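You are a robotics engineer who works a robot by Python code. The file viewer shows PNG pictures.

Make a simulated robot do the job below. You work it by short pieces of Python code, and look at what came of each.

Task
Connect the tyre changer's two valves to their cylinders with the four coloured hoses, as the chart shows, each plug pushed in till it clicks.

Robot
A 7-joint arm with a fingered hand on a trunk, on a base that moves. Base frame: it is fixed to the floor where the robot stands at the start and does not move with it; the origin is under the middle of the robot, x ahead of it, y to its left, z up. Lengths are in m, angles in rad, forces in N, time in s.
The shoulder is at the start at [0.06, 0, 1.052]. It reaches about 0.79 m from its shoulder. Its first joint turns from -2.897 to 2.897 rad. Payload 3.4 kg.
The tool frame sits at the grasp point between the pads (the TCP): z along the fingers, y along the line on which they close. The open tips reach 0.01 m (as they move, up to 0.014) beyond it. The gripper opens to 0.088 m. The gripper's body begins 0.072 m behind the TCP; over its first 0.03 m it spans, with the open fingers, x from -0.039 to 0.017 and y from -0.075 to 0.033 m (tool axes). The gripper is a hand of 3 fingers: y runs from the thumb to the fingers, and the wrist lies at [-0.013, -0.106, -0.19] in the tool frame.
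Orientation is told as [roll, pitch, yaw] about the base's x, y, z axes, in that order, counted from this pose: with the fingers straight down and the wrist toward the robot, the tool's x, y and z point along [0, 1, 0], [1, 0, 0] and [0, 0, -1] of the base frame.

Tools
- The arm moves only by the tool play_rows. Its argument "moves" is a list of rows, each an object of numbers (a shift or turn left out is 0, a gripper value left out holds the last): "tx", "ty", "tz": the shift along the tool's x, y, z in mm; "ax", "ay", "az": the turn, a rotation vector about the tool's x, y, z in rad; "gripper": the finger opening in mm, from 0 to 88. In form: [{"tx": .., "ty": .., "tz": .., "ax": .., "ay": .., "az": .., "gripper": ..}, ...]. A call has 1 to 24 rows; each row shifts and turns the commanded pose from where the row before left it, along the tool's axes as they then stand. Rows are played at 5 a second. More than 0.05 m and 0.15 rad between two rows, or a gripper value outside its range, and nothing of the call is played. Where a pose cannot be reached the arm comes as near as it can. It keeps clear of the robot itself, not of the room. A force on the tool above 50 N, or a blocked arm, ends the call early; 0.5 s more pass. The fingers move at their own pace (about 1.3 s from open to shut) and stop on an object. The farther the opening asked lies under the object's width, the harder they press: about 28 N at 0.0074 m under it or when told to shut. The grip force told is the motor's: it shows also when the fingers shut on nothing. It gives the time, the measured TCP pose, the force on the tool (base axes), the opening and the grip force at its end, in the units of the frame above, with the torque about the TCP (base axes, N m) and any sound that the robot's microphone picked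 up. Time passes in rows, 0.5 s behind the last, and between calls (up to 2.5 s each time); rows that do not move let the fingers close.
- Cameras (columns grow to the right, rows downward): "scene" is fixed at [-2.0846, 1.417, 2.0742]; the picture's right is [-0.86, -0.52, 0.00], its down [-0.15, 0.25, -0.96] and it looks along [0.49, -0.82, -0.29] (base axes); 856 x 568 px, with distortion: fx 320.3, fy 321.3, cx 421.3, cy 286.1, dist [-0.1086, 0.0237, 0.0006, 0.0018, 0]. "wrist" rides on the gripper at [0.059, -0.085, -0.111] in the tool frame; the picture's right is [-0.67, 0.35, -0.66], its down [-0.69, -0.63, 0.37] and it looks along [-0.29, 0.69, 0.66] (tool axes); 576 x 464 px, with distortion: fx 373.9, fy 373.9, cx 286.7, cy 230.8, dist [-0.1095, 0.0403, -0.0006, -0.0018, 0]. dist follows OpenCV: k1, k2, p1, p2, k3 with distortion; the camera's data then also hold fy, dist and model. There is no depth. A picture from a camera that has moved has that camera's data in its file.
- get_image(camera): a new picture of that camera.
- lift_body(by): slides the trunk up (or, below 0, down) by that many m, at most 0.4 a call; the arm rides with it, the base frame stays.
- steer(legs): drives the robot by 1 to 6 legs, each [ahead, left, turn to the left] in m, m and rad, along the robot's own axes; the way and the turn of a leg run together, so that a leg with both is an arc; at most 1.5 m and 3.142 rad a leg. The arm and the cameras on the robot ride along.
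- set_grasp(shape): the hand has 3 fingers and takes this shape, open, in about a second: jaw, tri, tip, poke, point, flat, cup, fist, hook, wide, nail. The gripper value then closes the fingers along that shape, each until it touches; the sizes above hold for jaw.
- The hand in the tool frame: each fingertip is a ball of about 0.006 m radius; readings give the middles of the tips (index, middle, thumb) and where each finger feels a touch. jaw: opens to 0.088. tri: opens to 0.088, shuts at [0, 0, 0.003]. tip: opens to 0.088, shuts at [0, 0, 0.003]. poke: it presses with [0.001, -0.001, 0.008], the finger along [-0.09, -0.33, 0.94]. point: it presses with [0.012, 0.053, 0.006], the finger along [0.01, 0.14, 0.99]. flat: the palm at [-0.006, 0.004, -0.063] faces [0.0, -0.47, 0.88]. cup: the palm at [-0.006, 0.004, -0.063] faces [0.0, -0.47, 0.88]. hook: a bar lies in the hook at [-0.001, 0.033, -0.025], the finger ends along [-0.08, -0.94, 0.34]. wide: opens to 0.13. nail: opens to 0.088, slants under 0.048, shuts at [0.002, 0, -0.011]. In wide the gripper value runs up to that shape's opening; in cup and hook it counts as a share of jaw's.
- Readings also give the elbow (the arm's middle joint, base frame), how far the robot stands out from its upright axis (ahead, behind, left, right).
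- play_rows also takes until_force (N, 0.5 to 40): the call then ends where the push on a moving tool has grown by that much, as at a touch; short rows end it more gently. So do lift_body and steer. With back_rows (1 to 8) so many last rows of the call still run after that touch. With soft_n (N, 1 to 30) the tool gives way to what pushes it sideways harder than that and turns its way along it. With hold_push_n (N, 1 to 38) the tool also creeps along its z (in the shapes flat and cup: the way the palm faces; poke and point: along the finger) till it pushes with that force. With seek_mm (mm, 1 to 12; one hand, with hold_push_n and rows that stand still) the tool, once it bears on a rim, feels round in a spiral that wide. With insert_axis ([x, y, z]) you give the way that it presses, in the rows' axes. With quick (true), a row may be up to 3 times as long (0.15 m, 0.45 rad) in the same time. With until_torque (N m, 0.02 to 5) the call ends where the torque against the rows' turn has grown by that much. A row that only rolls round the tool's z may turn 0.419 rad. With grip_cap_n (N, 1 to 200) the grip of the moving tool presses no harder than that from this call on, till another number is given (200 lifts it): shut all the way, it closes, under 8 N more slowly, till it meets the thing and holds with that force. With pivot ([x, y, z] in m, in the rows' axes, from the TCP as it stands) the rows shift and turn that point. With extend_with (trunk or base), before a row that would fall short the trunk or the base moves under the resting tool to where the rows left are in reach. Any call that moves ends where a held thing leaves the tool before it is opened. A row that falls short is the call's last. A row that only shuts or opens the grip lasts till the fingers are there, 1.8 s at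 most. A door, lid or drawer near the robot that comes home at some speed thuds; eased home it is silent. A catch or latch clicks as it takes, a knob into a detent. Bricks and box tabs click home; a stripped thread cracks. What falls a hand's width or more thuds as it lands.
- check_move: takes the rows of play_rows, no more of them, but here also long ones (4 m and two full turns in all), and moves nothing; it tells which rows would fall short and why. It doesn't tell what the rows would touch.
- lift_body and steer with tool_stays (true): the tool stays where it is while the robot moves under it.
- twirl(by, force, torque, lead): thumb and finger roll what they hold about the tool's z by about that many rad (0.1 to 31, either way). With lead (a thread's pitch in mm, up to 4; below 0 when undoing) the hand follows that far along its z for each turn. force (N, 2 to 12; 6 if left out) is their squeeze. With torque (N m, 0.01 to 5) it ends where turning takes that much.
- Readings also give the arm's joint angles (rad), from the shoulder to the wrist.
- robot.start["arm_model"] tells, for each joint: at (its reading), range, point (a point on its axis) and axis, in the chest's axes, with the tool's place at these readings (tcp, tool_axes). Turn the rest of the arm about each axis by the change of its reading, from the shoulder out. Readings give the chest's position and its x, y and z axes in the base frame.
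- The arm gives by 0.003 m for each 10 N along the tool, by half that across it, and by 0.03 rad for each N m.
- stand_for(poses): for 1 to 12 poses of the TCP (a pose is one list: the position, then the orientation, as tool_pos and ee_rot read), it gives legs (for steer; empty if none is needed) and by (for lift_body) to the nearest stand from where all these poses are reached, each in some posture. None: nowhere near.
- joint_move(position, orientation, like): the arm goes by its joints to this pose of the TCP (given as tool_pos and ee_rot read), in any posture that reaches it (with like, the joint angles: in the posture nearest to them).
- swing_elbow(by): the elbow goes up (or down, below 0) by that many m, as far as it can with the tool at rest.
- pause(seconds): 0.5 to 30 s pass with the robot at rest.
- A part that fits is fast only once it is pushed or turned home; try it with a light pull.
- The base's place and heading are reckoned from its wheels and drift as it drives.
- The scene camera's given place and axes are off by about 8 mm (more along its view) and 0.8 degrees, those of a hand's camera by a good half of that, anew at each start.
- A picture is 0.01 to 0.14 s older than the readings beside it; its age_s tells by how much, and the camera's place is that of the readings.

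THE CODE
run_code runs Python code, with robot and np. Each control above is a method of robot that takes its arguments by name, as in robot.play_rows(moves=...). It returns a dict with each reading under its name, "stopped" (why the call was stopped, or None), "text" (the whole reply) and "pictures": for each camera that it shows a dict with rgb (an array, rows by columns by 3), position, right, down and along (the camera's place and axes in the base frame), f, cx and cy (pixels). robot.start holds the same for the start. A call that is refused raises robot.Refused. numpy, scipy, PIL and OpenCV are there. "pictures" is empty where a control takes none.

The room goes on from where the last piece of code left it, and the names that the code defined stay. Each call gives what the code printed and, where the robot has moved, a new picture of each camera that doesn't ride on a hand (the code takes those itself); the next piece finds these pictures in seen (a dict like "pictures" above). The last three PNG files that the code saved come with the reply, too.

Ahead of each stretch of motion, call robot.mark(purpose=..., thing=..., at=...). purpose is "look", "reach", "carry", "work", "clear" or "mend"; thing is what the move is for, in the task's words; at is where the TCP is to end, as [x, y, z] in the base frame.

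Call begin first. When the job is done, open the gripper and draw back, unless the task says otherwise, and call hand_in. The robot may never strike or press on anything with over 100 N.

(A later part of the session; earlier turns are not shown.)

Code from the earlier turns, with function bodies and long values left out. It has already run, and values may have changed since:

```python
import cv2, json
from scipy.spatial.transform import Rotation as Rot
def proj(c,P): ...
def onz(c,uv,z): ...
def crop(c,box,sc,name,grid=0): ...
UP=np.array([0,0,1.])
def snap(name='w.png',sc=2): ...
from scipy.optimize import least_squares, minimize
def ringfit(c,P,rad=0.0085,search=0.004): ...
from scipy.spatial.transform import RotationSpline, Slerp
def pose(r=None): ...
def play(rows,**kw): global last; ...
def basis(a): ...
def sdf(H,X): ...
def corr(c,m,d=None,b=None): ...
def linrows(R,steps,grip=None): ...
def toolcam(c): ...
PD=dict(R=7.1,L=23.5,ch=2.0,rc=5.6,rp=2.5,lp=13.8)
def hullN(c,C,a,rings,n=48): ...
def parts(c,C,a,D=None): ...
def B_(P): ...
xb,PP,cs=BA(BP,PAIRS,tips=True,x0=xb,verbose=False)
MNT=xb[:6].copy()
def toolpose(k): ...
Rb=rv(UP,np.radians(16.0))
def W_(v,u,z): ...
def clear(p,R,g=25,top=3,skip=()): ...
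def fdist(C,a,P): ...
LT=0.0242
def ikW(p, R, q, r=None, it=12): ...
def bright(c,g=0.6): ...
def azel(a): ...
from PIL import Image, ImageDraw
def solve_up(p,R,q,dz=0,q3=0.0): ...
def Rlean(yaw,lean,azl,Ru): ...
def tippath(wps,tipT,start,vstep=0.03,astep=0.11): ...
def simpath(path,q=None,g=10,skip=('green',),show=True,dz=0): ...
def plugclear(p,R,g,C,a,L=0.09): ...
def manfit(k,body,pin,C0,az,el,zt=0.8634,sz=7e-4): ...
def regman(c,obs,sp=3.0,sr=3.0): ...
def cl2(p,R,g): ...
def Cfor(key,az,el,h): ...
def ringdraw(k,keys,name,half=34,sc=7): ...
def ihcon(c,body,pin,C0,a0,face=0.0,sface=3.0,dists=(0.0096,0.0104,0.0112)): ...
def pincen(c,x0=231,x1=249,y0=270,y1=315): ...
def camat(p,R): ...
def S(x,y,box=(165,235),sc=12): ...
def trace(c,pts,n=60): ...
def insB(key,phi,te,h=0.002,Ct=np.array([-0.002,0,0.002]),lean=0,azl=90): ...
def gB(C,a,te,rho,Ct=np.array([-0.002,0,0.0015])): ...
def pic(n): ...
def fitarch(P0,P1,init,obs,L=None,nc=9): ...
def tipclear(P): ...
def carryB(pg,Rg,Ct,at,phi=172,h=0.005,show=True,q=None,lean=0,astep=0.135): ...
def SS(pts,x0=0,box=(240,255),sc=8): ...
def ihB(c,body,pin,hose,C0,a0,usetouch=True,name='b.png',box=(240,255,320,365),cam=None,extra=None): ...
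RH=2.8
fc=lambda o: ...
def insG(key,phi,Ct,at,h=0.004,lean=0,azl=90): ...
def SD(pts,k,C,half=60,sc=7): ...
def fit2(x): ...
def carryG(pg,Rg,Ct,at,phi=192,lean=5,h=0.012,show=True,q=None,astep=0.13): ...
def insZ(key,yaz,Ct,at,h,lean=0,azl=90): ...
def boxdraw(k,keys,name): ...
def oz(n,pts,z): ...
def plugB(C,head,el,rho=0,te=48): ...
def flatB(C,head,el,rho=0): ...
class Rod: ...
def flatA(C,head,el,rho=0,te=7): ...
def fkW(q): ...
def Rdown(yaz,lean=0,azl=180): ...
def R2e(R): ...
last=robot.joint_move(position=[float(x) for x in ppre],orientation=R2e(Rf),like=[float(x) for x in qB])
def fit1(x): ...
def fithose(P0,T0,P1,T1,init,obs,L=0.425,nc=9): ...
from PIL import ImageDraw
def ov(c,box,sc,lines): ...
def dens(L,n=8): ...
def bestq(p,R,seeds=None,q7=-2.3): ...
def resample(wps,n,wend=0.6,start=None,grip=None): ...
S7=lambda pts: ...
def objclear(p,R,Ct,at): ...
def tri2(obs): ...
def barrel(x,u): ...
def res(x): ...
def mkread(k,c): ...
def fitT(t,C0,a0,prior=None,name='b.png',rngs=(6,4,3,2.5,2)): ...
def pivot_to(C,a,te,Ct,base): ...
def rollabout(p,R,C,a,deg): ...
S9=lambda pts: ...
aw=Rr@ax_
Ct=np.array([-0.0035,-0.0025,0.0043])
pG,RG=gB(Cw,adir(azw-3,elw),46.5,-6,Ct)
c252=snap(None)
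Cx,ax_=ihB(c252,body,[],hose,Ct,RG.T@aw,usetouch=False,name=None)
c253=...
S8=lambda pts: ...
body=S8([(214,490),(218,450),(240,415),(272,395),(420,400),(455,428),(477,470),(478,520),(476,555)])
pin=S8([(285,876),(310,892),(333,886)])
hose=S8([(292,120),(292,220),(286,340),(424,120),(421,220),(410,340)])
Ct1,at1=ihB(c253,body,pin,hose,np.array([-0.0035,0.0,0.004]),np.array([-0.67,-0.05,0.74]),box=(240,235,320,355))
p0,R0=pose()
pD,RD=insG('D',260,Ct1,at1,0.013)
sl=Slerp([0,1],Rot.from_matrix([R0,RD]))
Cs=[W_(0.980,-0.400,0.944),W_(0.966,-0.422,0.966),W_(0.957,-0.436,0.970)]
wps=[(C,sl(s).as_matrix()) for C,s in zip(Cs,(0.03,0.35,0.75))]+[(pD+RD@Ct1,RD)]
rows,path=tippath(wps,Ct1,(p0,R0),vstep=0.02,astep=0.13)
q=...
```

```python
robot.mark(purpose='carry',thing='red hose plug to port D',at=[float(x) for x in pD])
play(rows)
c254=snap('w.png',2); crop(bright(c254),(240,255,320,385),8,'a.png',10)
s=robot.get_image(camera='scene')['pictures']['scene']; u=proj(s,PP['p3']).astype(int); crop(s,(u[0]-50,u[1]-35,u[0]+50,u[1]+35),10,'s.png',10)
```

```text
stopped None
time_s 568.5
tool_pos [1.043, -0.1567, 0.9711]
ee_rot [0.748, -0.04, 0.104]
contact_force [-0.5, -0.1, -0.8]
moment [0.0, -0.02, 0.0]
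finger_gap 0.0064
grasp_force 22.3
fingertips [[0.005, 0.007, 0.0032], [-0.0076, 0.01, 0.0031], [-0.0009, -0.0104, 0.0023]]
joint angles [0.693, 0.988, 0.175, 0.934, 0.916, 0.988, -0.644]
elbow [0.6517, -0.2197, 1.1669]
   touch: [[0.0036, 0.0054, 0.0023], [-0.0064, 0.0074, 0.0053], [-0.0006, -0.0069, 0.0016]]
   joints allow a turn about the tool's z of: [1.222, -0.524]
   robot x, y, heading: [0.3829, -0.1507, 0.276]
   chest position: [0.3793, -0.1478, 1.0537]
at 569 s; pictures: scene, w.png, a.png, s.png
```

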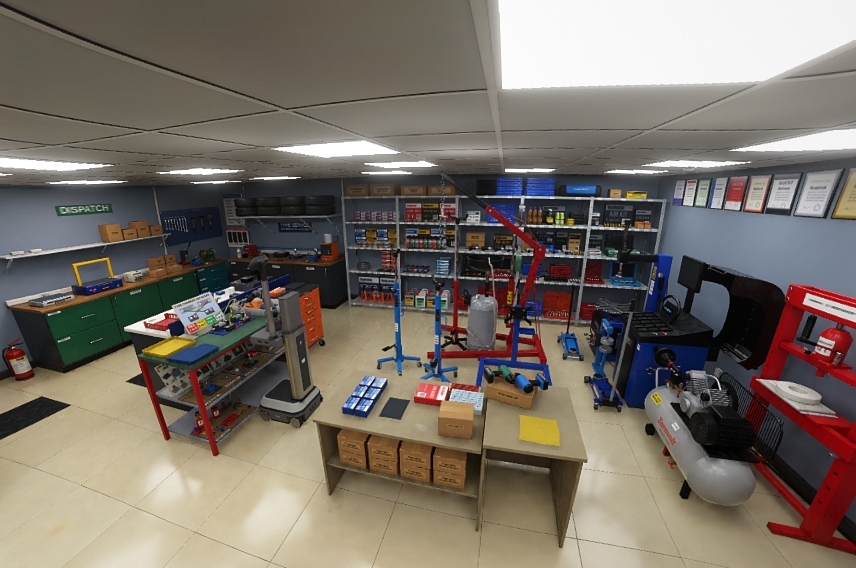

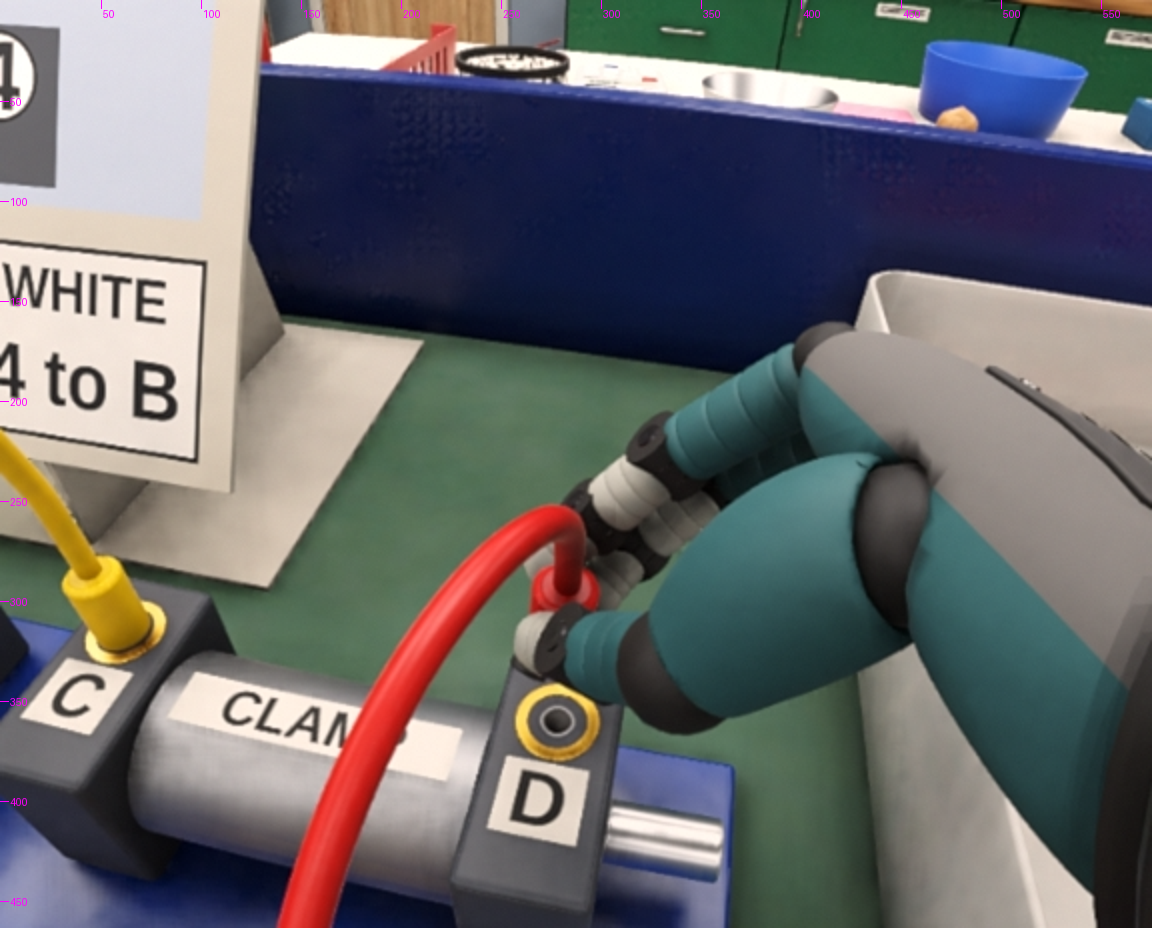

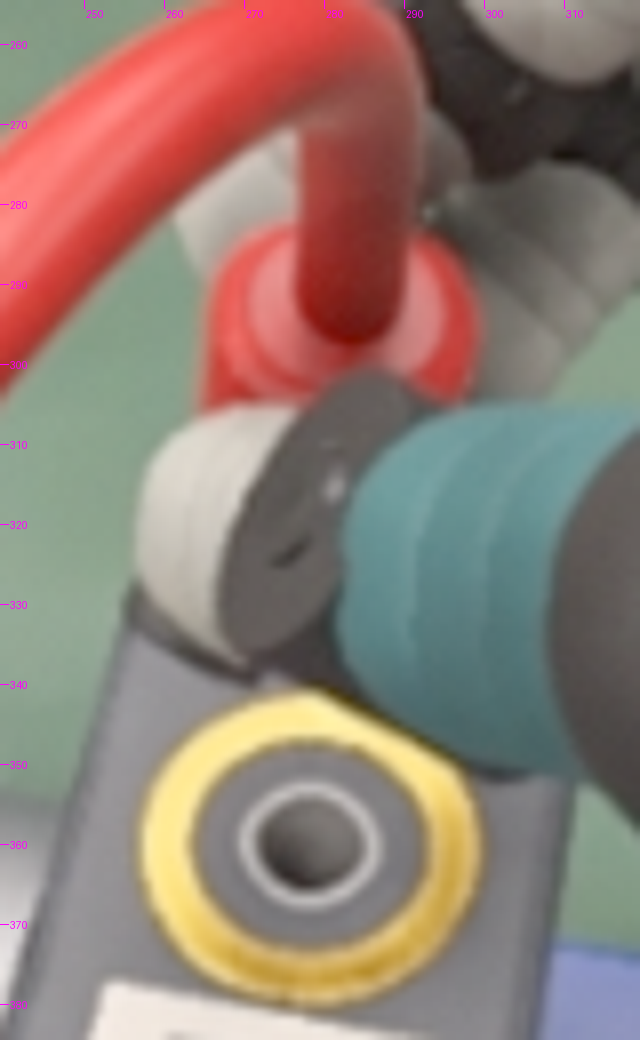

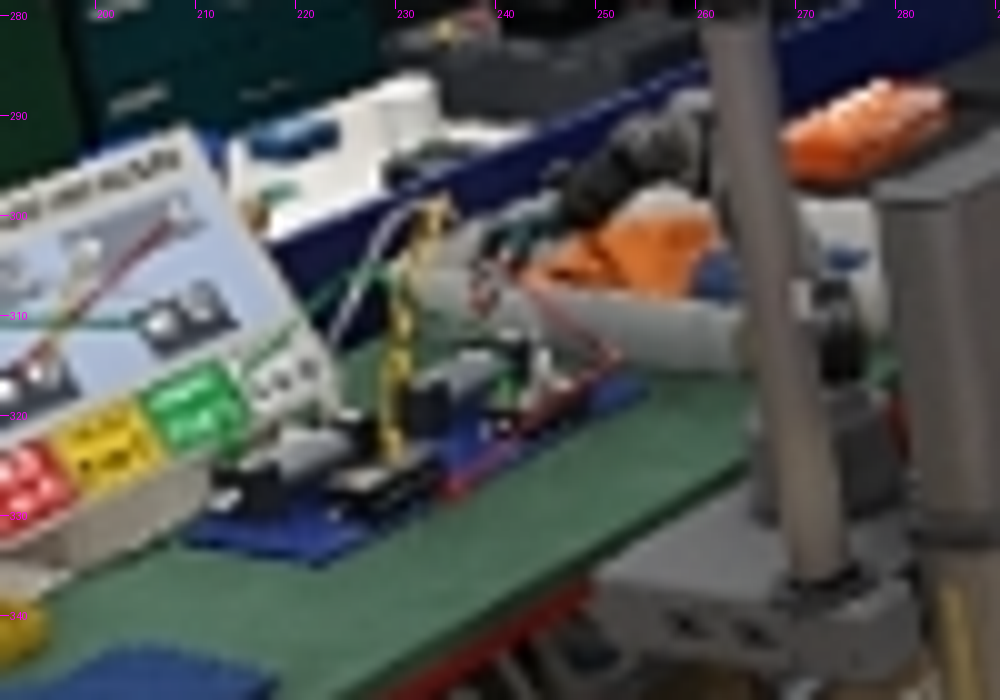

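```python
S8=lambda pts:SS(pts,0,(240,255),8)
body=S8([(200,400),(203,350),(208,300),(226,258),(262,231),(425,230),(462,268),(481,320),(478,370)])
hose=S8([(299,150),(297,220),(294,280),(422,110),(415,180),(408,260)])
Ct2,at2=ihB(c254,body,[],hose,Ct1,at1,box=(240,255,320,375))
k0=corr(c254,MNT,np.zeros(6)); uD,rr,sc_=ringfit(k0,PP['D']); print(uD,rr,sc_,proj(k0,PP['D']),proj(k0,PP['C']))
k254=regman(c254,[(PP['D'],uD,0.25),(PP['C'],(62.3,315.5),1.5),(W_(0.9401,-0.4159,0.9226),(223.5,390.5),0.8),(W_(0.9538,-0.4162,0.923),(231.3,366),0.8)])
pr,Rr=toolpose(k254)
for C,a in ((Ct1,at1),(Ct2,at2)): print('tip-port',((pr+Rr@(C+LT*a)-PP['D'])@Rb*1e3).round(1),azel(Rr@a))
```

```text
C [-3.4  0.1  3.3] a [-0.621  0.104  0.777] te 51.3 z0 -0.9 tip [-18.4   2.6  22.1] res [1.5 0.8 0.3] rms 0.8 sd [0.5 0.4 0.7 4.8 1.5]
[278.08847211 360.12570854] 8.80172906820723 10.96441452453781 [280.44092974 361.1032051 ] [ 62.47222073 315.79345518]
d [-0.7 -1.5  1.5  0.3  0.2 -1.2] res [ 0.3  0.5  0.1  0.1 -1.  -0.2  0.  -1.5] tool-read [ 0.5 -0.4  1.8]
tip-port [ 0.9 -0.2 15.6] (-10, -90)
tip-port [ 4.8  1.3 17.6] (16, -81)
at 569 s; pictures: b.png
```

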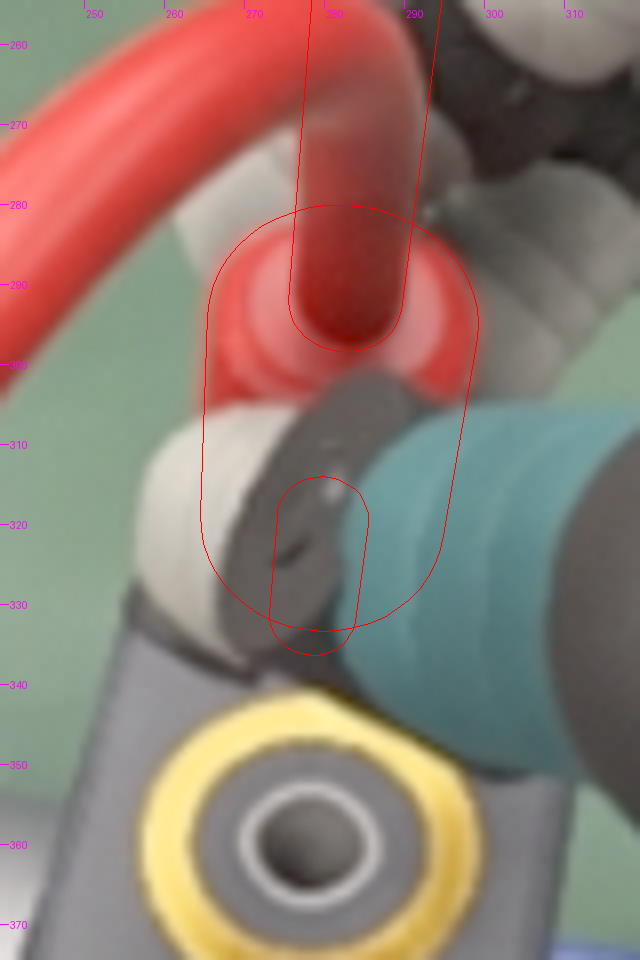

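```python
cs=[snap(None) for _ in range(4)]; print([c['r']['time_s'] for c in cs])
av=dict(cs[-1]); av['rgb']=np.mean([c['rgb'].astype(float) for c in cs],0).astype(np.uint8); c255=av
box=(255,265,310,350)
a=crop(c254,box,12,None,5); b=crop(av,box,12,None,5)
im=Image.new('RGB',(a.width*2,a.height)); im.paste(a,(0,0)); im.paste(b,(a.width,0)); im.save('a.png')
print(PD)
```

```text
[568.5, 568.5, 568.5, 568.5]
{'R': 6.8, 'L': 23.3, 'ch': 1.7, 'rc': 5.4, 'rp': 2.55, 'lp': 12.5}
at 569 s; pictures: a.png
```

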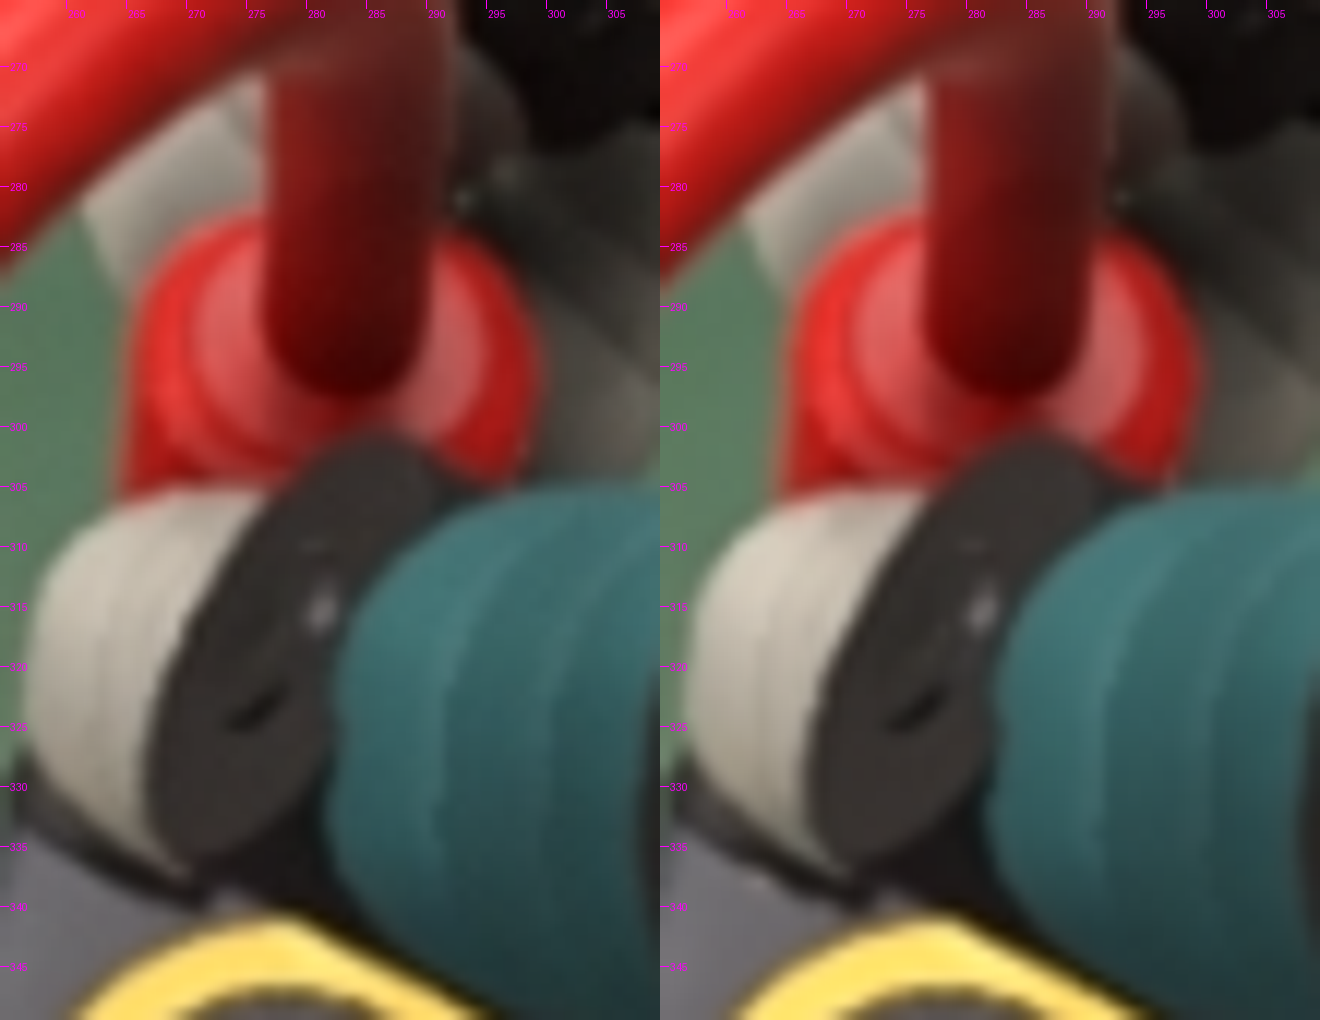

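```python
def circ3(C,a,s,r,n=240):
    _,e1,e2=basis(a); an=np.linspace(0,2*np.pi,n); return C+a*s*1e-3+r*1e-3*(np.outer(np.cos(an),e1)+np.outer(np.sin(an),e2))
def cdist(t,P,pts):
    U=proj(t,P); cen=U.mean(0); o=[]
    for p in np.array(pts,float):
        A=U[:-1]; D=U[1:]-A; w=np.clip(((p-A)*D).sum(1)/(D*D).sum(1),0,1); Q=A+w[:,None]*D; d=np.linalg.norm(Q-p,axis=1); i=d.argmin(); o.append(d[i]*np.sign(np.linalg.norm(p-cen)-np.linalg.norm(Q[i]-cen)))
    return np.array(o)
S12=lambda pts:SS(pts,660,(255,265),12)
disc=S12([(853,335),(1143,360),(885,258),(910,237),(1110,275),(1092,255),(880,410),(915,445),(950,462),(1125,420),(1100,445)])
print(basis(at2)[0],at2)
t=toolcam(c255)
def fitdisc(t,disc,body,hose,tips,C0,a0,dd=(0.0105,0.0105,0.0105),wt=1/0.0007):
    a0=a0/np.linalg.norm(a0); e2=np.array([0,1.,0]); e2=e2-a0*(e2@a0); e2/=np.linalg.norm(e2); e3=np.cross(a0,e2)
    def mk(x): a=a0+np.radians(x[3])*e2+np.radians(x[4])*e3; return C0+x[:3]*1e-3,a/np.linalg.norm(a)
    def res(x):
        C,a=mk(x); hb,hp=parts(t,C,a); o=[cdist(t,circ3(C,a,-11.65,x[5]),disc)/0.35,sdf(hb,np.array(body))/0.4,sdf(hullN(t,C,a,[(-40,RH),(-11.6,RH)]),np.array(hose))/0.7]
        if tips is not None: o.append([(fdist(C,a,P)-d)*wt for P,d in zip(tips,dd)])
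        return np.concatenate(o)
    o=least_squares(res,[0,0,0,0,0,4.9],jac=lambda x:np.array([(res(x+0.03*e)-res(x-0.03*e))/0.06 for e in np.eye(6)]).T); C,a=mk(o.x)
    sd=np.sqrt(np.diag(np.linalg.inv(o.jac.T@o.jac)))
    print('C',(C*1e3).round(1),'a',a.round(3),'r',o.x[5].round(2),'tip',((C+a*LT)*1e3).round(1),'px',proj(t,C+a*LT).round(1),'rms',np.sqrt(np.mean(o.fun**2)).round(2),'sd',sd.round(1),'last',o.fun[-3:].round(1)); return C,a
body=S12([(778,490),(785,410),(792,330),(815,280),(860,240),(912,214),(1110,232),(1165,275),(1200,365),(1195,430),(1182,480)])
hose=S12([(926,100),(924,200),(922,300),(1112,100),(1100,200),(1090,300),(1005,398)])
print([round(fdist(Ct1,at1,P)*1e3,1) for P in np.array(c253['r']['fingertips'])])
tips=np.array(c254['r']['fingertips'])
dd=[fdist(Ct1,at1,P) for P in np.array(c253['r']['fingertips'])]
Ca,aa=fitdisc(t,disc,body,hose,None,Ct2,at2)
Cb,ab=fitdisc(t,disc,body,hose,tips,Ct2,at2,dd)
for C,a in ((Ca,aa),(Cb,ab)): print('tip-port',((pr+Rr@(C+LT*a)-PP['D'])@Rb*1e3).round(1),azel(Rr@a))
```

```text
[-0.62117861  0.10400925  0.77673626] [-0.62117861  0.10400925  0.77673626]
[np.float64(10.0), np.float64(9.7), np.float64(9.8)]
C [-2.7 -2.1  1.6] a [-0.628  0.064  0.776] r 4.81 tip [-17.9  -0.5  20.4] px [277.8 335.4] rms 0.77 sd [0.5 0.9 0.9 1.3 0.6 0.1] last [-0.5 -0.1 -2.2]
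C [-3.5 -0.4  3.3] a [-0.62   0.091  0.779] r 4.85 tip [-18.5   1.8  22.2] px [278.1 332.8] rms 0.85 sd [0.3 0.4 0.5 1.1 0.5 0.1] last [ 0.4  1.4 -0. ]
tip-port [ 1.5  1.1 19.2] (22, -83)
tip-port [ 4.   1.4 17.5] (19, -81)
at 569 s; pictures: none, as the robot has not moved
```

```python
Ct2=np.array([-0.0034,-0.0005,0.0031]); at2=np.array([-0.621,0.087,0.779]); at2/=np.linalg.norm(at2)
def cornerfit(c,uv,w=4):
    g=cv2.cvtColor(c['rgb'],cv2.COLOR_RGB2GRAY); p=np.array([uv],np.float32); cv2.cornerSubPix(g,p,(w,w),(-1,-1),(3,40,0.001)); return p[0].astype(float)
import cv2
LU=[cornerfit(c255,u) for u in ((252.3,377.3),(294.7,383.7),(288.7,423.2),(243.3,414.3))]; print(np.round(LU,1))
LD=[onz(k254,u,0.9268) for u in LU]; print([B_(P) for P in LD])
toRead=mkread(k254,c254)
a=Rr@at2; axx=np.cross(a,-UP); Rn=Rot.from_rotvec(axx/np.linalg.norm(axx)*np.radians(6.5)).as_matrix()@Rr
pn=PP['D']+0.003*UP-Rn@(Ct2+LT*at2)
pe,Re=toRead(pn,Rn); print(B_(pe-pose()[0]),fc(clear(pn-0.015*UP,Rn,9,2)))
rows,path=tippath([(pe+Re@(Ct2+LT*at2),Re)],Ct2+LT*at2,pose(),vstep=0.006,astep=0.05)
robot.mark(purpose='carry',thing='red hose plug to port D',at=[float(x) for x in pe])
play(rows,until_force=4)
c256=snap(None)
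print((pose()[0]-pe)@Rb*1e3)
crop(c256,(225,255,325,425),6,'a.png',10)
```

```text
[[253.1 377.1]
 [294.4 385.1]
 [287.3 422.8]
 [242.9 413.5]]
[array([ 0.9477, -0.429 ,  0.9268]), array([ 0.9476, -0.449 ,  0.9268]), array([ 0.9295, -0.4488,  0.9268]), array([ 0.9296, -0.4287,  0.9268])]
[-0.0008 -0.0002 -0.0145] [(1.0, 'blkD', 'middle'), (15.0, 'barrel', 'thumb')]
stopped None
time_s 570.1
tool_pos [1.0407, -0.1562, 0.9567]
ee_rot [0.691, 0.06, 0.107]
contact_force [-0.1, -0.3, 0.3]
moment [0.01, -0.02, 0.0]
finger_gap 0.006
grasp_force 22.3
fingertips [[0.0056, 0.0071, 0.0036], [-0.0077, 0.0092, 0.0033], [-0.0001, -0.0104, 0.0026]]
joint angles [0.632, 1.028, 0.101, 0.841, 0.826, 1.035, -0.517]
elbow [0.6622, -0.209, 1.1587]
   touch: [[0.0045, 0.0056, 0.0018], [-0.0069, 0.0068, 0.0056], [-0.0002, -0.0069, 0.0019]]
   joints allow a turn about the tool's z of: [0.873, -0.349]
   robot x, y, heading: [0.3829, -0.1507, 0.276]
   chest position: [0.3793, -0.1478, 1.0537]
[-1.29034638  1.31435804  0.13822281]
at 570 s; pictures: scene, a.png
```

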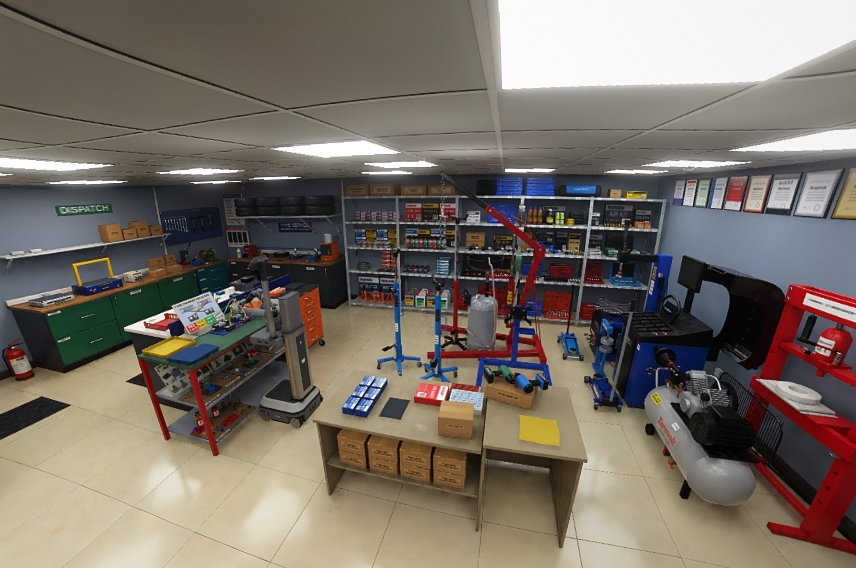

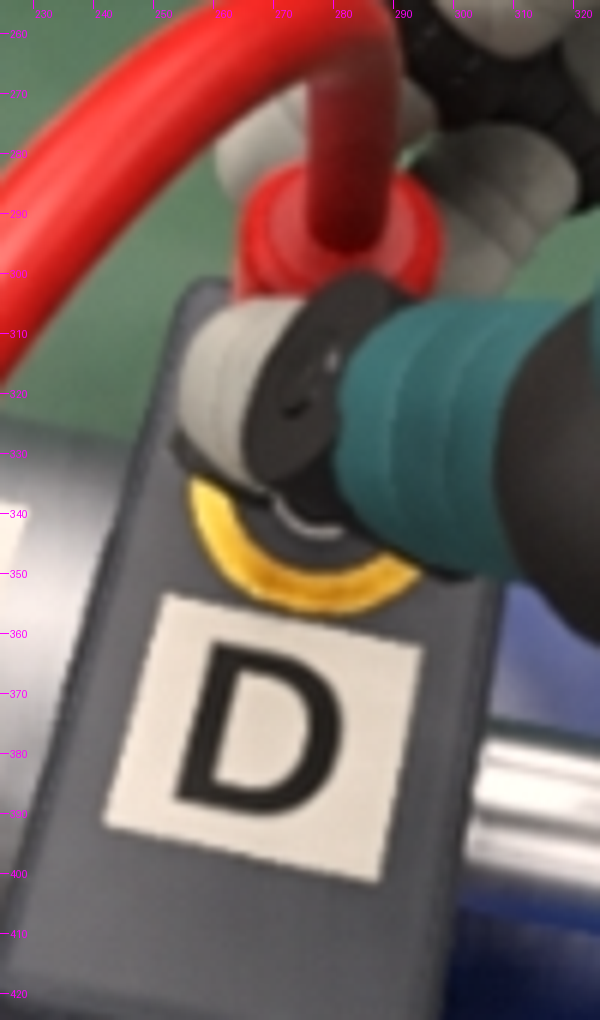

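```python
LU2=[cornerfit(c256,u) for u in ((252,353.2),(295,362.3),(287.8,401.3),(241.7,391.5))]; print(np.round(LU2,1))
k256=regman(c256,[(P,u,0.3) for P,u in zip(LD,LU2)],sp=1.5,sr=1.5)
pr,Rr=toolpose(k256); print('hole px',proj(k256,PP['D']).round(1))
box=(255,265,310,350)
a=crop(c255,box,12,None,5); b=crop(c256,box,12,None,5)
d=ImageDraw.Draw(b); t=toolcam(c256)
for P,col in ((circ3(Ct2,at2,-11.65,4.85),'yellow'),(circ3(Ct2,at2,24.15,2.55),'cyan')): d.line([tuple(p) for p in (proj(t,P)-box[:2]+.5)*12],fill=col)
d.line([tuple(p) for p in (proj(k256,circ3(PP['D'],UP,0,3.2))-box[:2]+.5)*12],fill='white')
im=Image.new('RGB',(a.width*2,a.height)); im.paste(a,(0,0)); im.paste(b,(a.width,0)); im.save('a.png')
print('tip-port',((pr+Rr@(Ct2+LT*at2)-PP['D'])@Rb*1e3).round(1),azel(Rr@at2))
```

```text
[[252.2 353.4]
 [294.7 362.5]
 [287.4 401.5]
 [241.8 391.8]]
d [-1.3 -0.9 -0.1 -0.1  0.2 -0.3] res [ 0.1  0.5  0.5 -0.3 -0.3  0.6 -0.3 -0.7] tool-read [ 1.6 -1.5  2.2]
hole px [278.2 336.1]
tip-port [-0.2  0.2  3.5] (19, -88)
at 570 s; pictures: a.png
```

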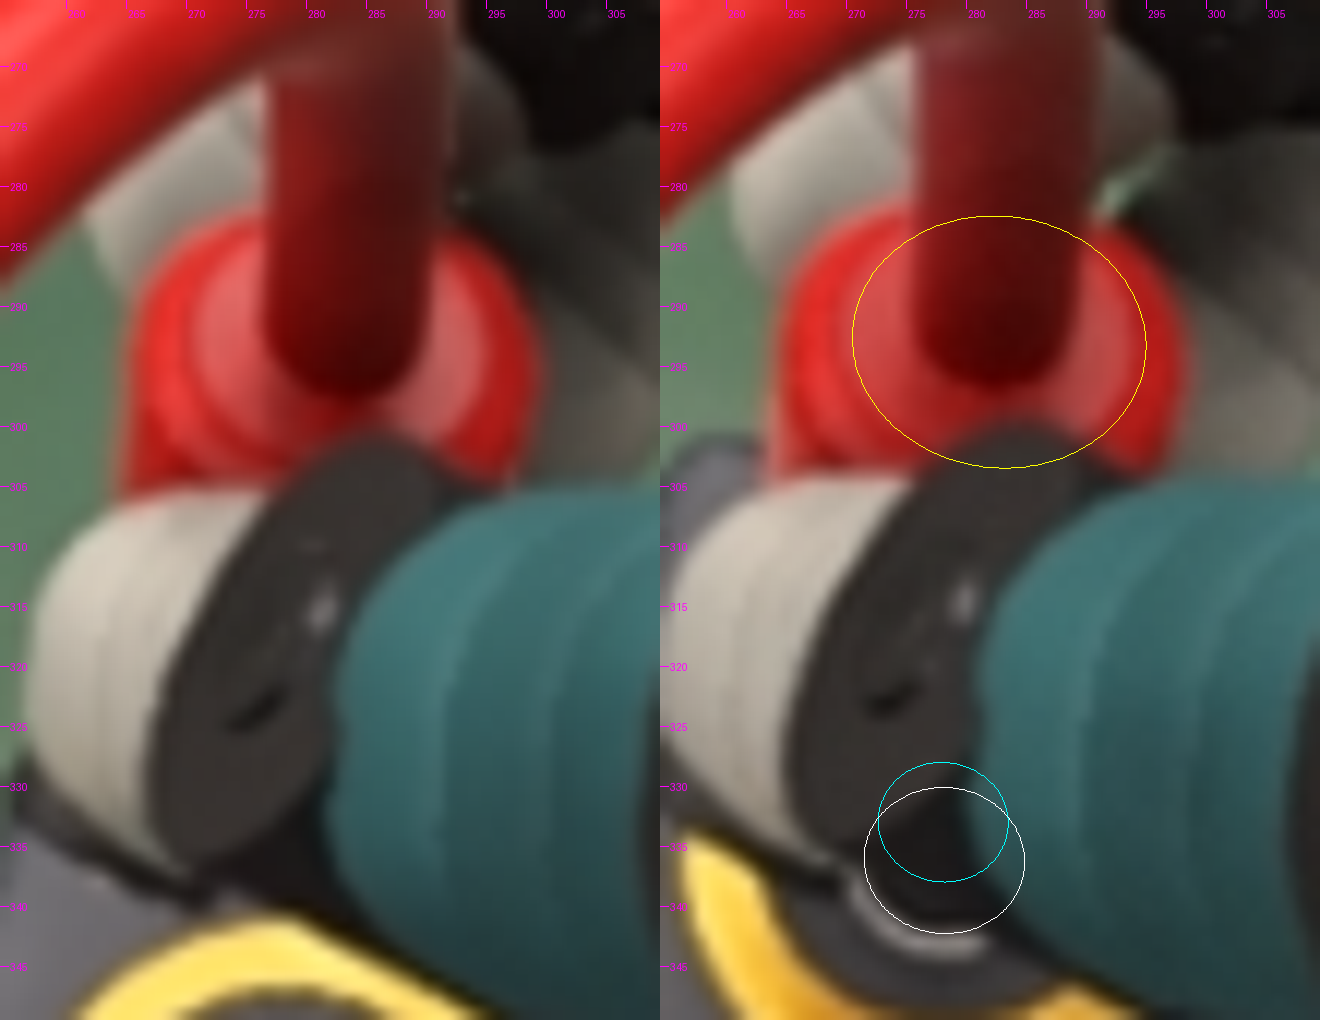

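```python
p0,R0=pose()
steps=[W_(-0.0002,-0.0003,-0.0015)]*2+[W_(0,0,-0.0015)]*3
robot.mark(purpose='work',thing='red hose plug into port D',at=[float(x) for x in p0-0.016*UP])
play(linrows(R0,steps),until_force=5)
c257=snap(None); print(B_(pose()[0]-p0)*1e3,(np.array(last['contact_force'])@Rb).round(1))
crop(c257,(225,255,325,425),6,'a.png',10)
```

```text
stopped stopped in row 5: the force on the tool changed by as much as was asked; the commanded pose now lies on the row's line, as far along as the tool got
time_s 571.9
tool_pos [1.0424, -0.1571, 0.9507]
ee_rot [0.689, 0.059, 0.107]
contact_force [0.0, -0.9, -2.2]
moment [-0.07, -0.05, 0.03]
finger_gap 0.006
grasp_force 22.1
fingertips [[0.0056, 0.0071, 0.0036], [-0.0103, 0.0089, 0.0023], [0.0024, -0.0101, 0.0013]]
joint angles [0.632, 1.044, 0.101, 0.834, 0.824, 1.03, -0.522]
elbow [0.6645, -0.2089, 1.1584]
   touch: [[0.0051, 0.0063, 0.001], [-0.0064, 0.0057, 0.0069], [0.0008, -0.0062, 0.0023]]
   joints allow a turn about the tool's z of: [1.047, -0.349]
   robot x, y, heading: [0.3829, -0.1507, 0.276]
   chest position: [0.3795, -0.1479, 1.0536]
   stopped in row 5: the force on the tool changed by as much as was asked; the commanded pose now lies on the row's line, as far along as the tool got
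[ 1.4 -1.3 -6. ] [-0.2 -0.9 -2.2]
at 572 s; pictures: scene, a.png
```

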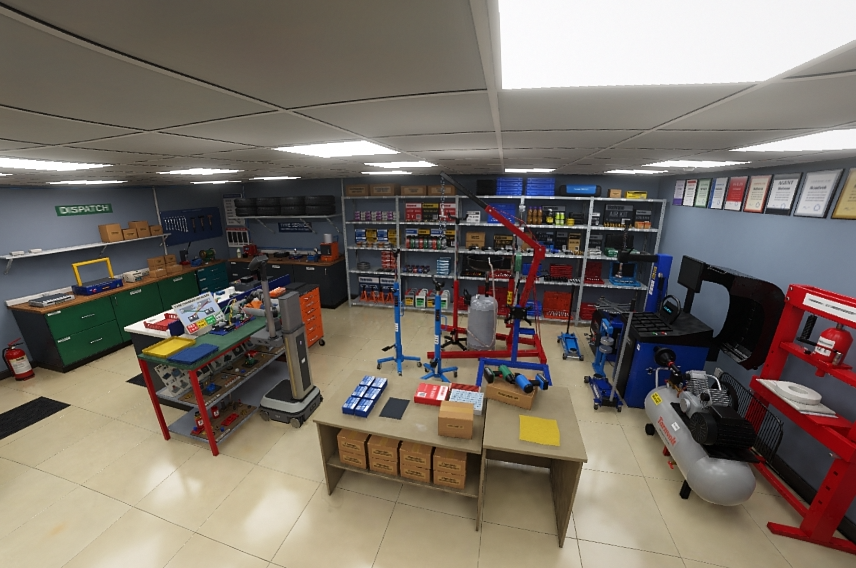

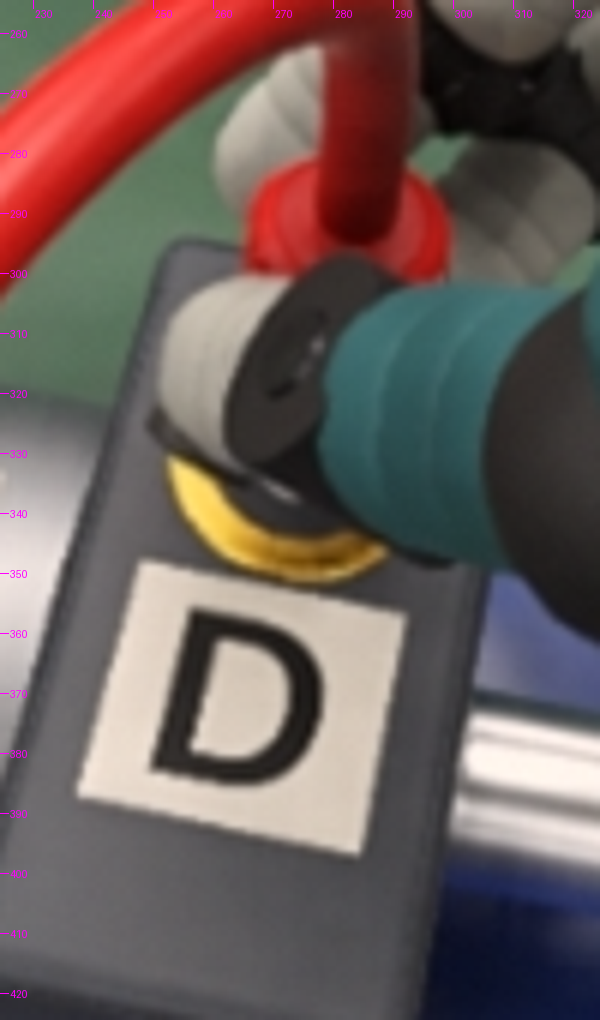

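```python
LU2=[cornerfit(c257,u) for u in ((248,347.5),(292,356.7),(284.3,397),(237.2,387))]; print(np.round(LU2,1))
k257=regman(c257,[(P,u,0.3) for P,u in zip(LD,LU2)],sp=1.5,sr=1.5)
pr,Rr=toolpose(k257); print('hole px',proj(k257,PP['D']).round(1))
box=(255,255,310,345)
b=crop(bright(c257,0.8),box,11,None,5); d=ImageDraw.Draw(b)
for h,col in ((0.0,'cyan'),(-0.003,'yellow')): d.line([tuple(p) for p in (proj(k257,circ3(PP['D']+(LT+h)*UP,-UP,-11.65,4.85))-box[:2]+.5)*11],fill=col)
d.line([tuple(p) for p in (proj(k257,circ3(PP['D'],UP,0,3.2))-box[:2]+.5)*11],fill='white'); b.save('a.png')
print('tip-port',((pr+Rr@(Ct2+LT*at2)-PP['D'])@Rb*1e3).round(1),azel(Rr@at2))
```

```text
[[248.3 347.7]
 [292.1 357.1]
 [284.3 397.1]
 [237.2 387. ]]
d [-0.8 -0.5  1.3 -0.   0.  -0.3] res [-0.1  0.3  0.6 -0.4 -0.1  0.7 -0.4 -0.7] tool-read [ 0.9 -1.7  1.4]
hole px [275.3 330. ]
tip-port [ 0.5 -1.4 -3.3] (17, -88)
at 572 s; pictures: a.png
```

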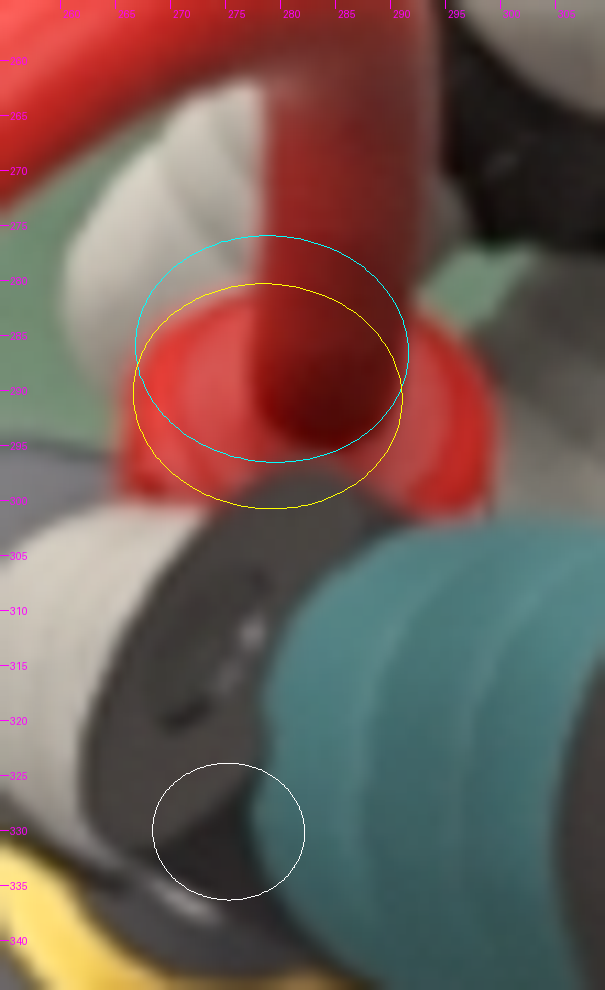

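```python
p0,R0=pose()
steps=[W_(-0.0001,0.0003,-0.0015)]*4+[W_(0,0,-0.0015)]
robot.mark(purpose='work',thing='red hose plug into port D',at=[float(x) for x in p0-0.010*UP])
play(linrows(R0,steps),until_force=20)
c258=snap(None); print(B_(pose()[0]-p0)*1e3,(np.array(last['contact_force'])@Rb).round(1))
def seatD(c,guess,name='a.png'):
    LU2=[cornerfit(c,u) for u in guess]
    k=regman(c,[(P,u,0.3) for P,u in zip(LD,LU2)],sp=1.5,sr=1.5)
    box=(225,250,325,410); b=crop(bright(c,0.8),box,6,None,10); d=ImageDraw.Draw(b)
    for h,col in ((-0.006,'cyan'),(-0.012,'yellow')): d.line([tuple(p) for p in (proj(k,circ3(PP['D']+(LT+h)*UP,-UP,-11.65,4.85))-box[:2]+.5)*6],fill=col)
    b.save(name); return k
kk=corr(c258,MNT,np.array([-0.8,-0.5,1.3,0,0,-0.3]))
k258=seatD(c258,[proj(kk,P) for P in LD])
```

```text
stopped None
time_s 573.3
tool_pos [1.0418, -0.1563, 0.9487]
ee_rot [0.69, 0.052, 0.104]
contact_force [2.4, -1.2, 6.9]
moment [-0.01, -0.11, 0.01]
finger_gap 0.0065
grasp_force 22.0
fingertips [[0.0057, 0.0056, 0.0032], [-0.0106, 0.0095, 0.0017], [0.0009, -0.0103, 0.0023]]
joint angles [0.637, 1.037, 0.11, 0.859, 0.833, 1.014, -0.543]
elbow [0.6663, -0.2114, 1.1585]
   touch: [[0.0041, 0.0047, 0.0018], [-0.0085, 0.0067, 0.0071], [0.0003, -0.0059, 0.002]]
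   joints allow a turn about the tool's z of: [1.047, -0.349]
   robot x, y, heading: [0.383, -0.1507, 0.276]
   chest position: [0.379, -0.1479, 1.0538]
[-0.4  0.9 -2. ] [ 2.  -1.8  6.9]
d [-0.7 -0.5  1.  -0.   0.  -0. ] res [-0.1 -0.2  0.2 -0.1  0.1  0.2 -0.2  0.1] tool-read [-0.9  0.4  1.8]
at 573 s; pictures: scene, a.png
```

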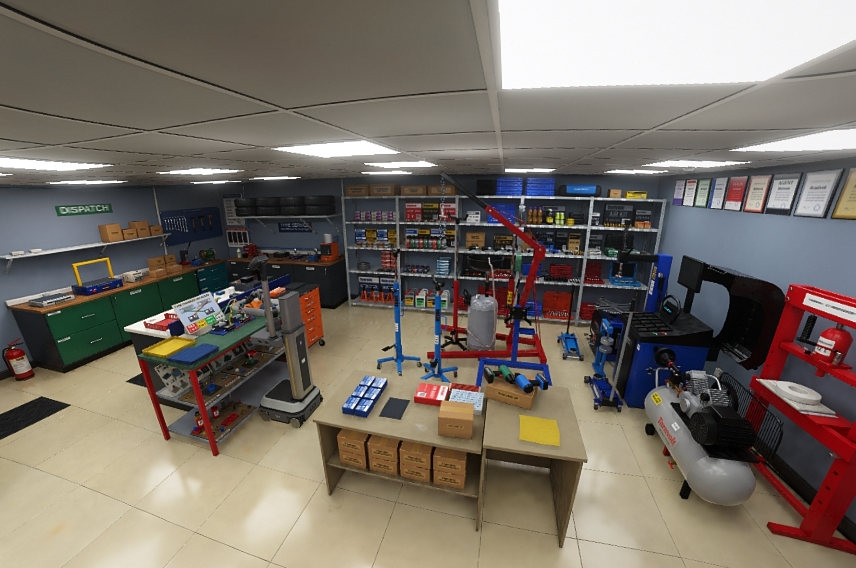

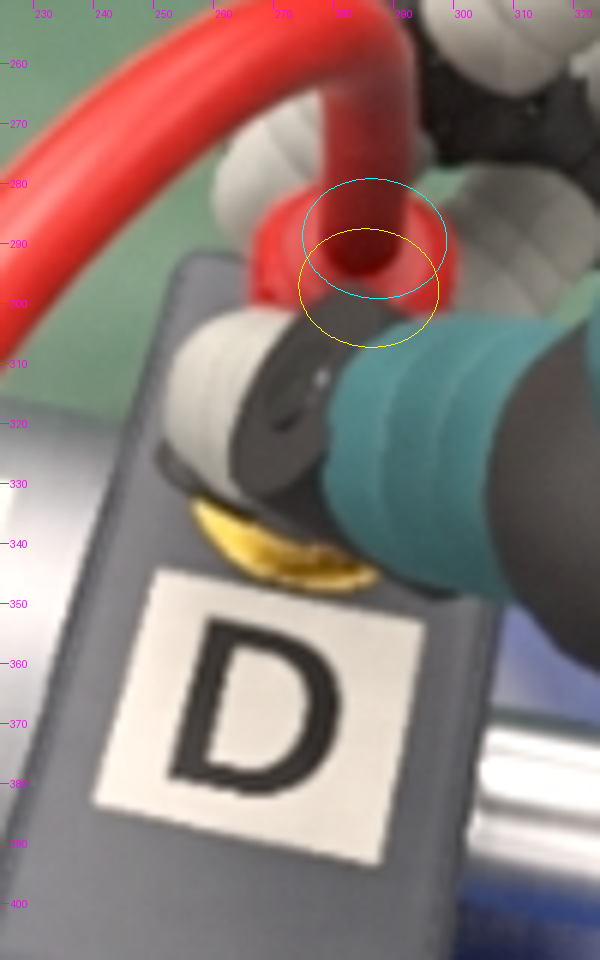

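```python
p0,R0=pose()
steps=[W_(0.0002,-0.0002,-0.0015)]*3+[W_(0,0,-0.0015)]*3
robot.mark(purpose='work',thing='red hose plug into port D',at=[float(x) for x in p0-0.006*UP])
play(linrows(R0,steps),until_force=16)
print([l for l in last['text'].split('\n') if 'heard' in l or 'sound' in l])
c259=snap(None); print(B_(pose()[0]-p0)*1e3,(np.array(last['contact_force'])@Rb).round(1))
kk=corr(c259,MNT,np.array([-0.8,-0.5,1.3,0,0,-0.3]))
k259=seatD(c259,[proj(kk,P) for P in LD])
```

```text
stopped None
time_s 574.8
tool_pos [1.0426, -0.1578, 0.9434]
ee_rot [0.691, 0.052, 0.105]
contact_force [0.3, -0.5, 11.9]
moment [-0.04, -0.04, 0.01]
finger_gap 0.0066
grasp_force 21.4
fingertips [[0.0057, 0.0056, 0.0032], [-0.0106, 0.0095, 0.0017], [0.0009, -0.0103, 0.0023]]
joint angles [0.637, 1.056, 0.112, 0.846, 0.834, 1.011, -0.55]
elbow [0.664, -0.2123, 1.1531]
   touch: [[0.0051, 0.0051, 0.0008], [-0.0073, 0.0066, 0.0061], [0.0004, -0.0066, 0.0019]]
   joints allow a turn about the tool's z of: [1.047, -0.349]
   robot x, y, heading: [0.3829, -0.1507, 0.276]
   chest position: [0.3783, -0.1473, 1.0547]
   heard: snap
['heard: snap']
[ 0.4 -1.7 -5.3] [ 0.2 -0.6 11.9]
d [-0.9 -1.   1.1 -0.4 -0.2  0.3] res [ 0.6  1.6  0.5 -2.9 -0.7  0.9 -0.2  0.4] tool-read [ 0.1 -0.   1.4]
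at 575 s; pictures: scene, a.png
```

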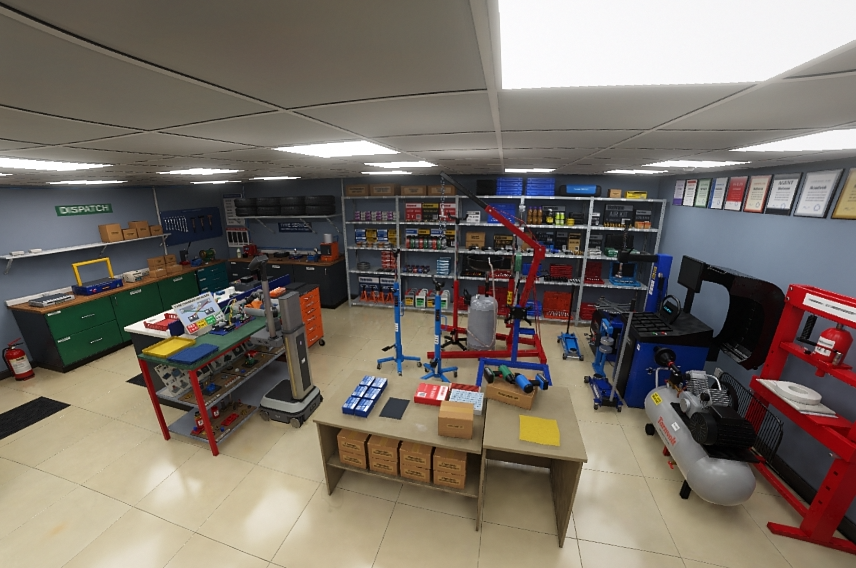

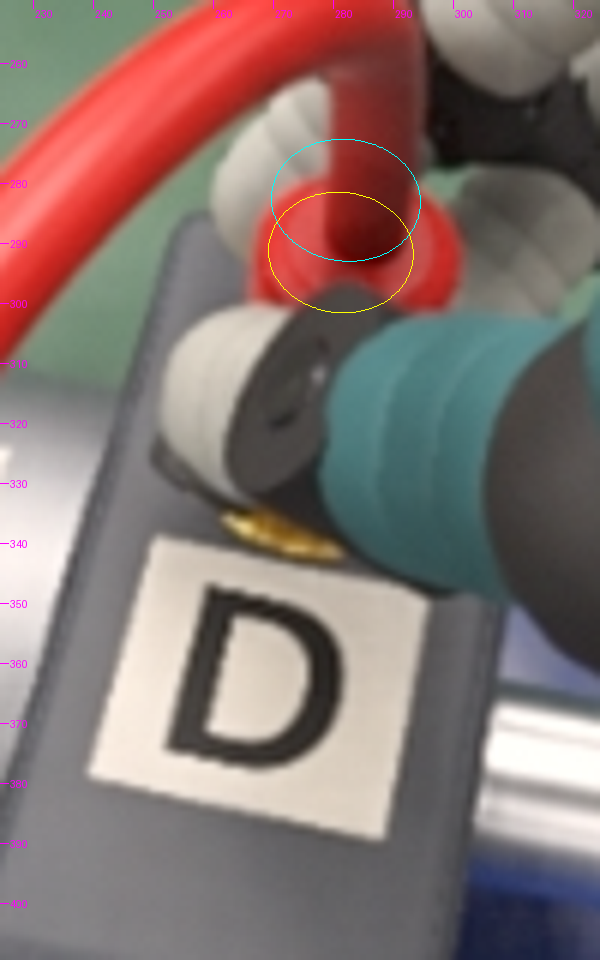

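```python
p0,R0=pose()
robot.mark(purpose='work',thing='red hose plug in port D (light pull to check)',at=[float(x) for x in p0+0.002*UP])
play(linrows(R0,[W_(0,0.0001,0.002)]*5))
c260=snap(None); print(B_(pose()[0]-p0)*1e3,(np.array(last['contact_force'])@Rb).round(1))
s=robot.get_image(camera='scene')['pictures']['scene']; u=proj(s,PP['p3']).astype(int); crop(s,(u[0]-35,u[1]-25,u[0]+25,u[1]+20),18,'s.png',5)
```

```text
stopped None
time_s 576.4
tool_pos [1.0411, -0.1562, 0.9446]
ee_rot [0.69, 0.061, 0.106]
contact_force [-0.4, 1.4, -1.9]
moment [-0.02, 0.01, 0.02]
finger_gap 0.0062
grasp_force 22.0
fingertips [[0.0049, 0.0059, 0.0034], [-0.008, 0.0098, 0.0029], [-0.001, -0.0111, 0.0017]]
joint angles [0.635, 1.044, 0.108, 0.853, 0.827, 1.014, -0.538]
elbow [0.6656, -0.2098, 1.1549]
   touch: [[0.0027, 0.0045, 0.0018], [-0.0083, 0.0063, 0.0033], [-0.0012, -0.0073, 0.0015]]
   joints allow a turn about the tool's z of: [1.047, -0.349]
   robot x, y, heading: [0.3829, -0.1507, 0.276]
   chest position: [0.3798, -0.1464, 1.0546]
[-1.   2.   1.2] [ 0.   1.5 -1.9]
at 576 s; pictures: scene, s.png
```

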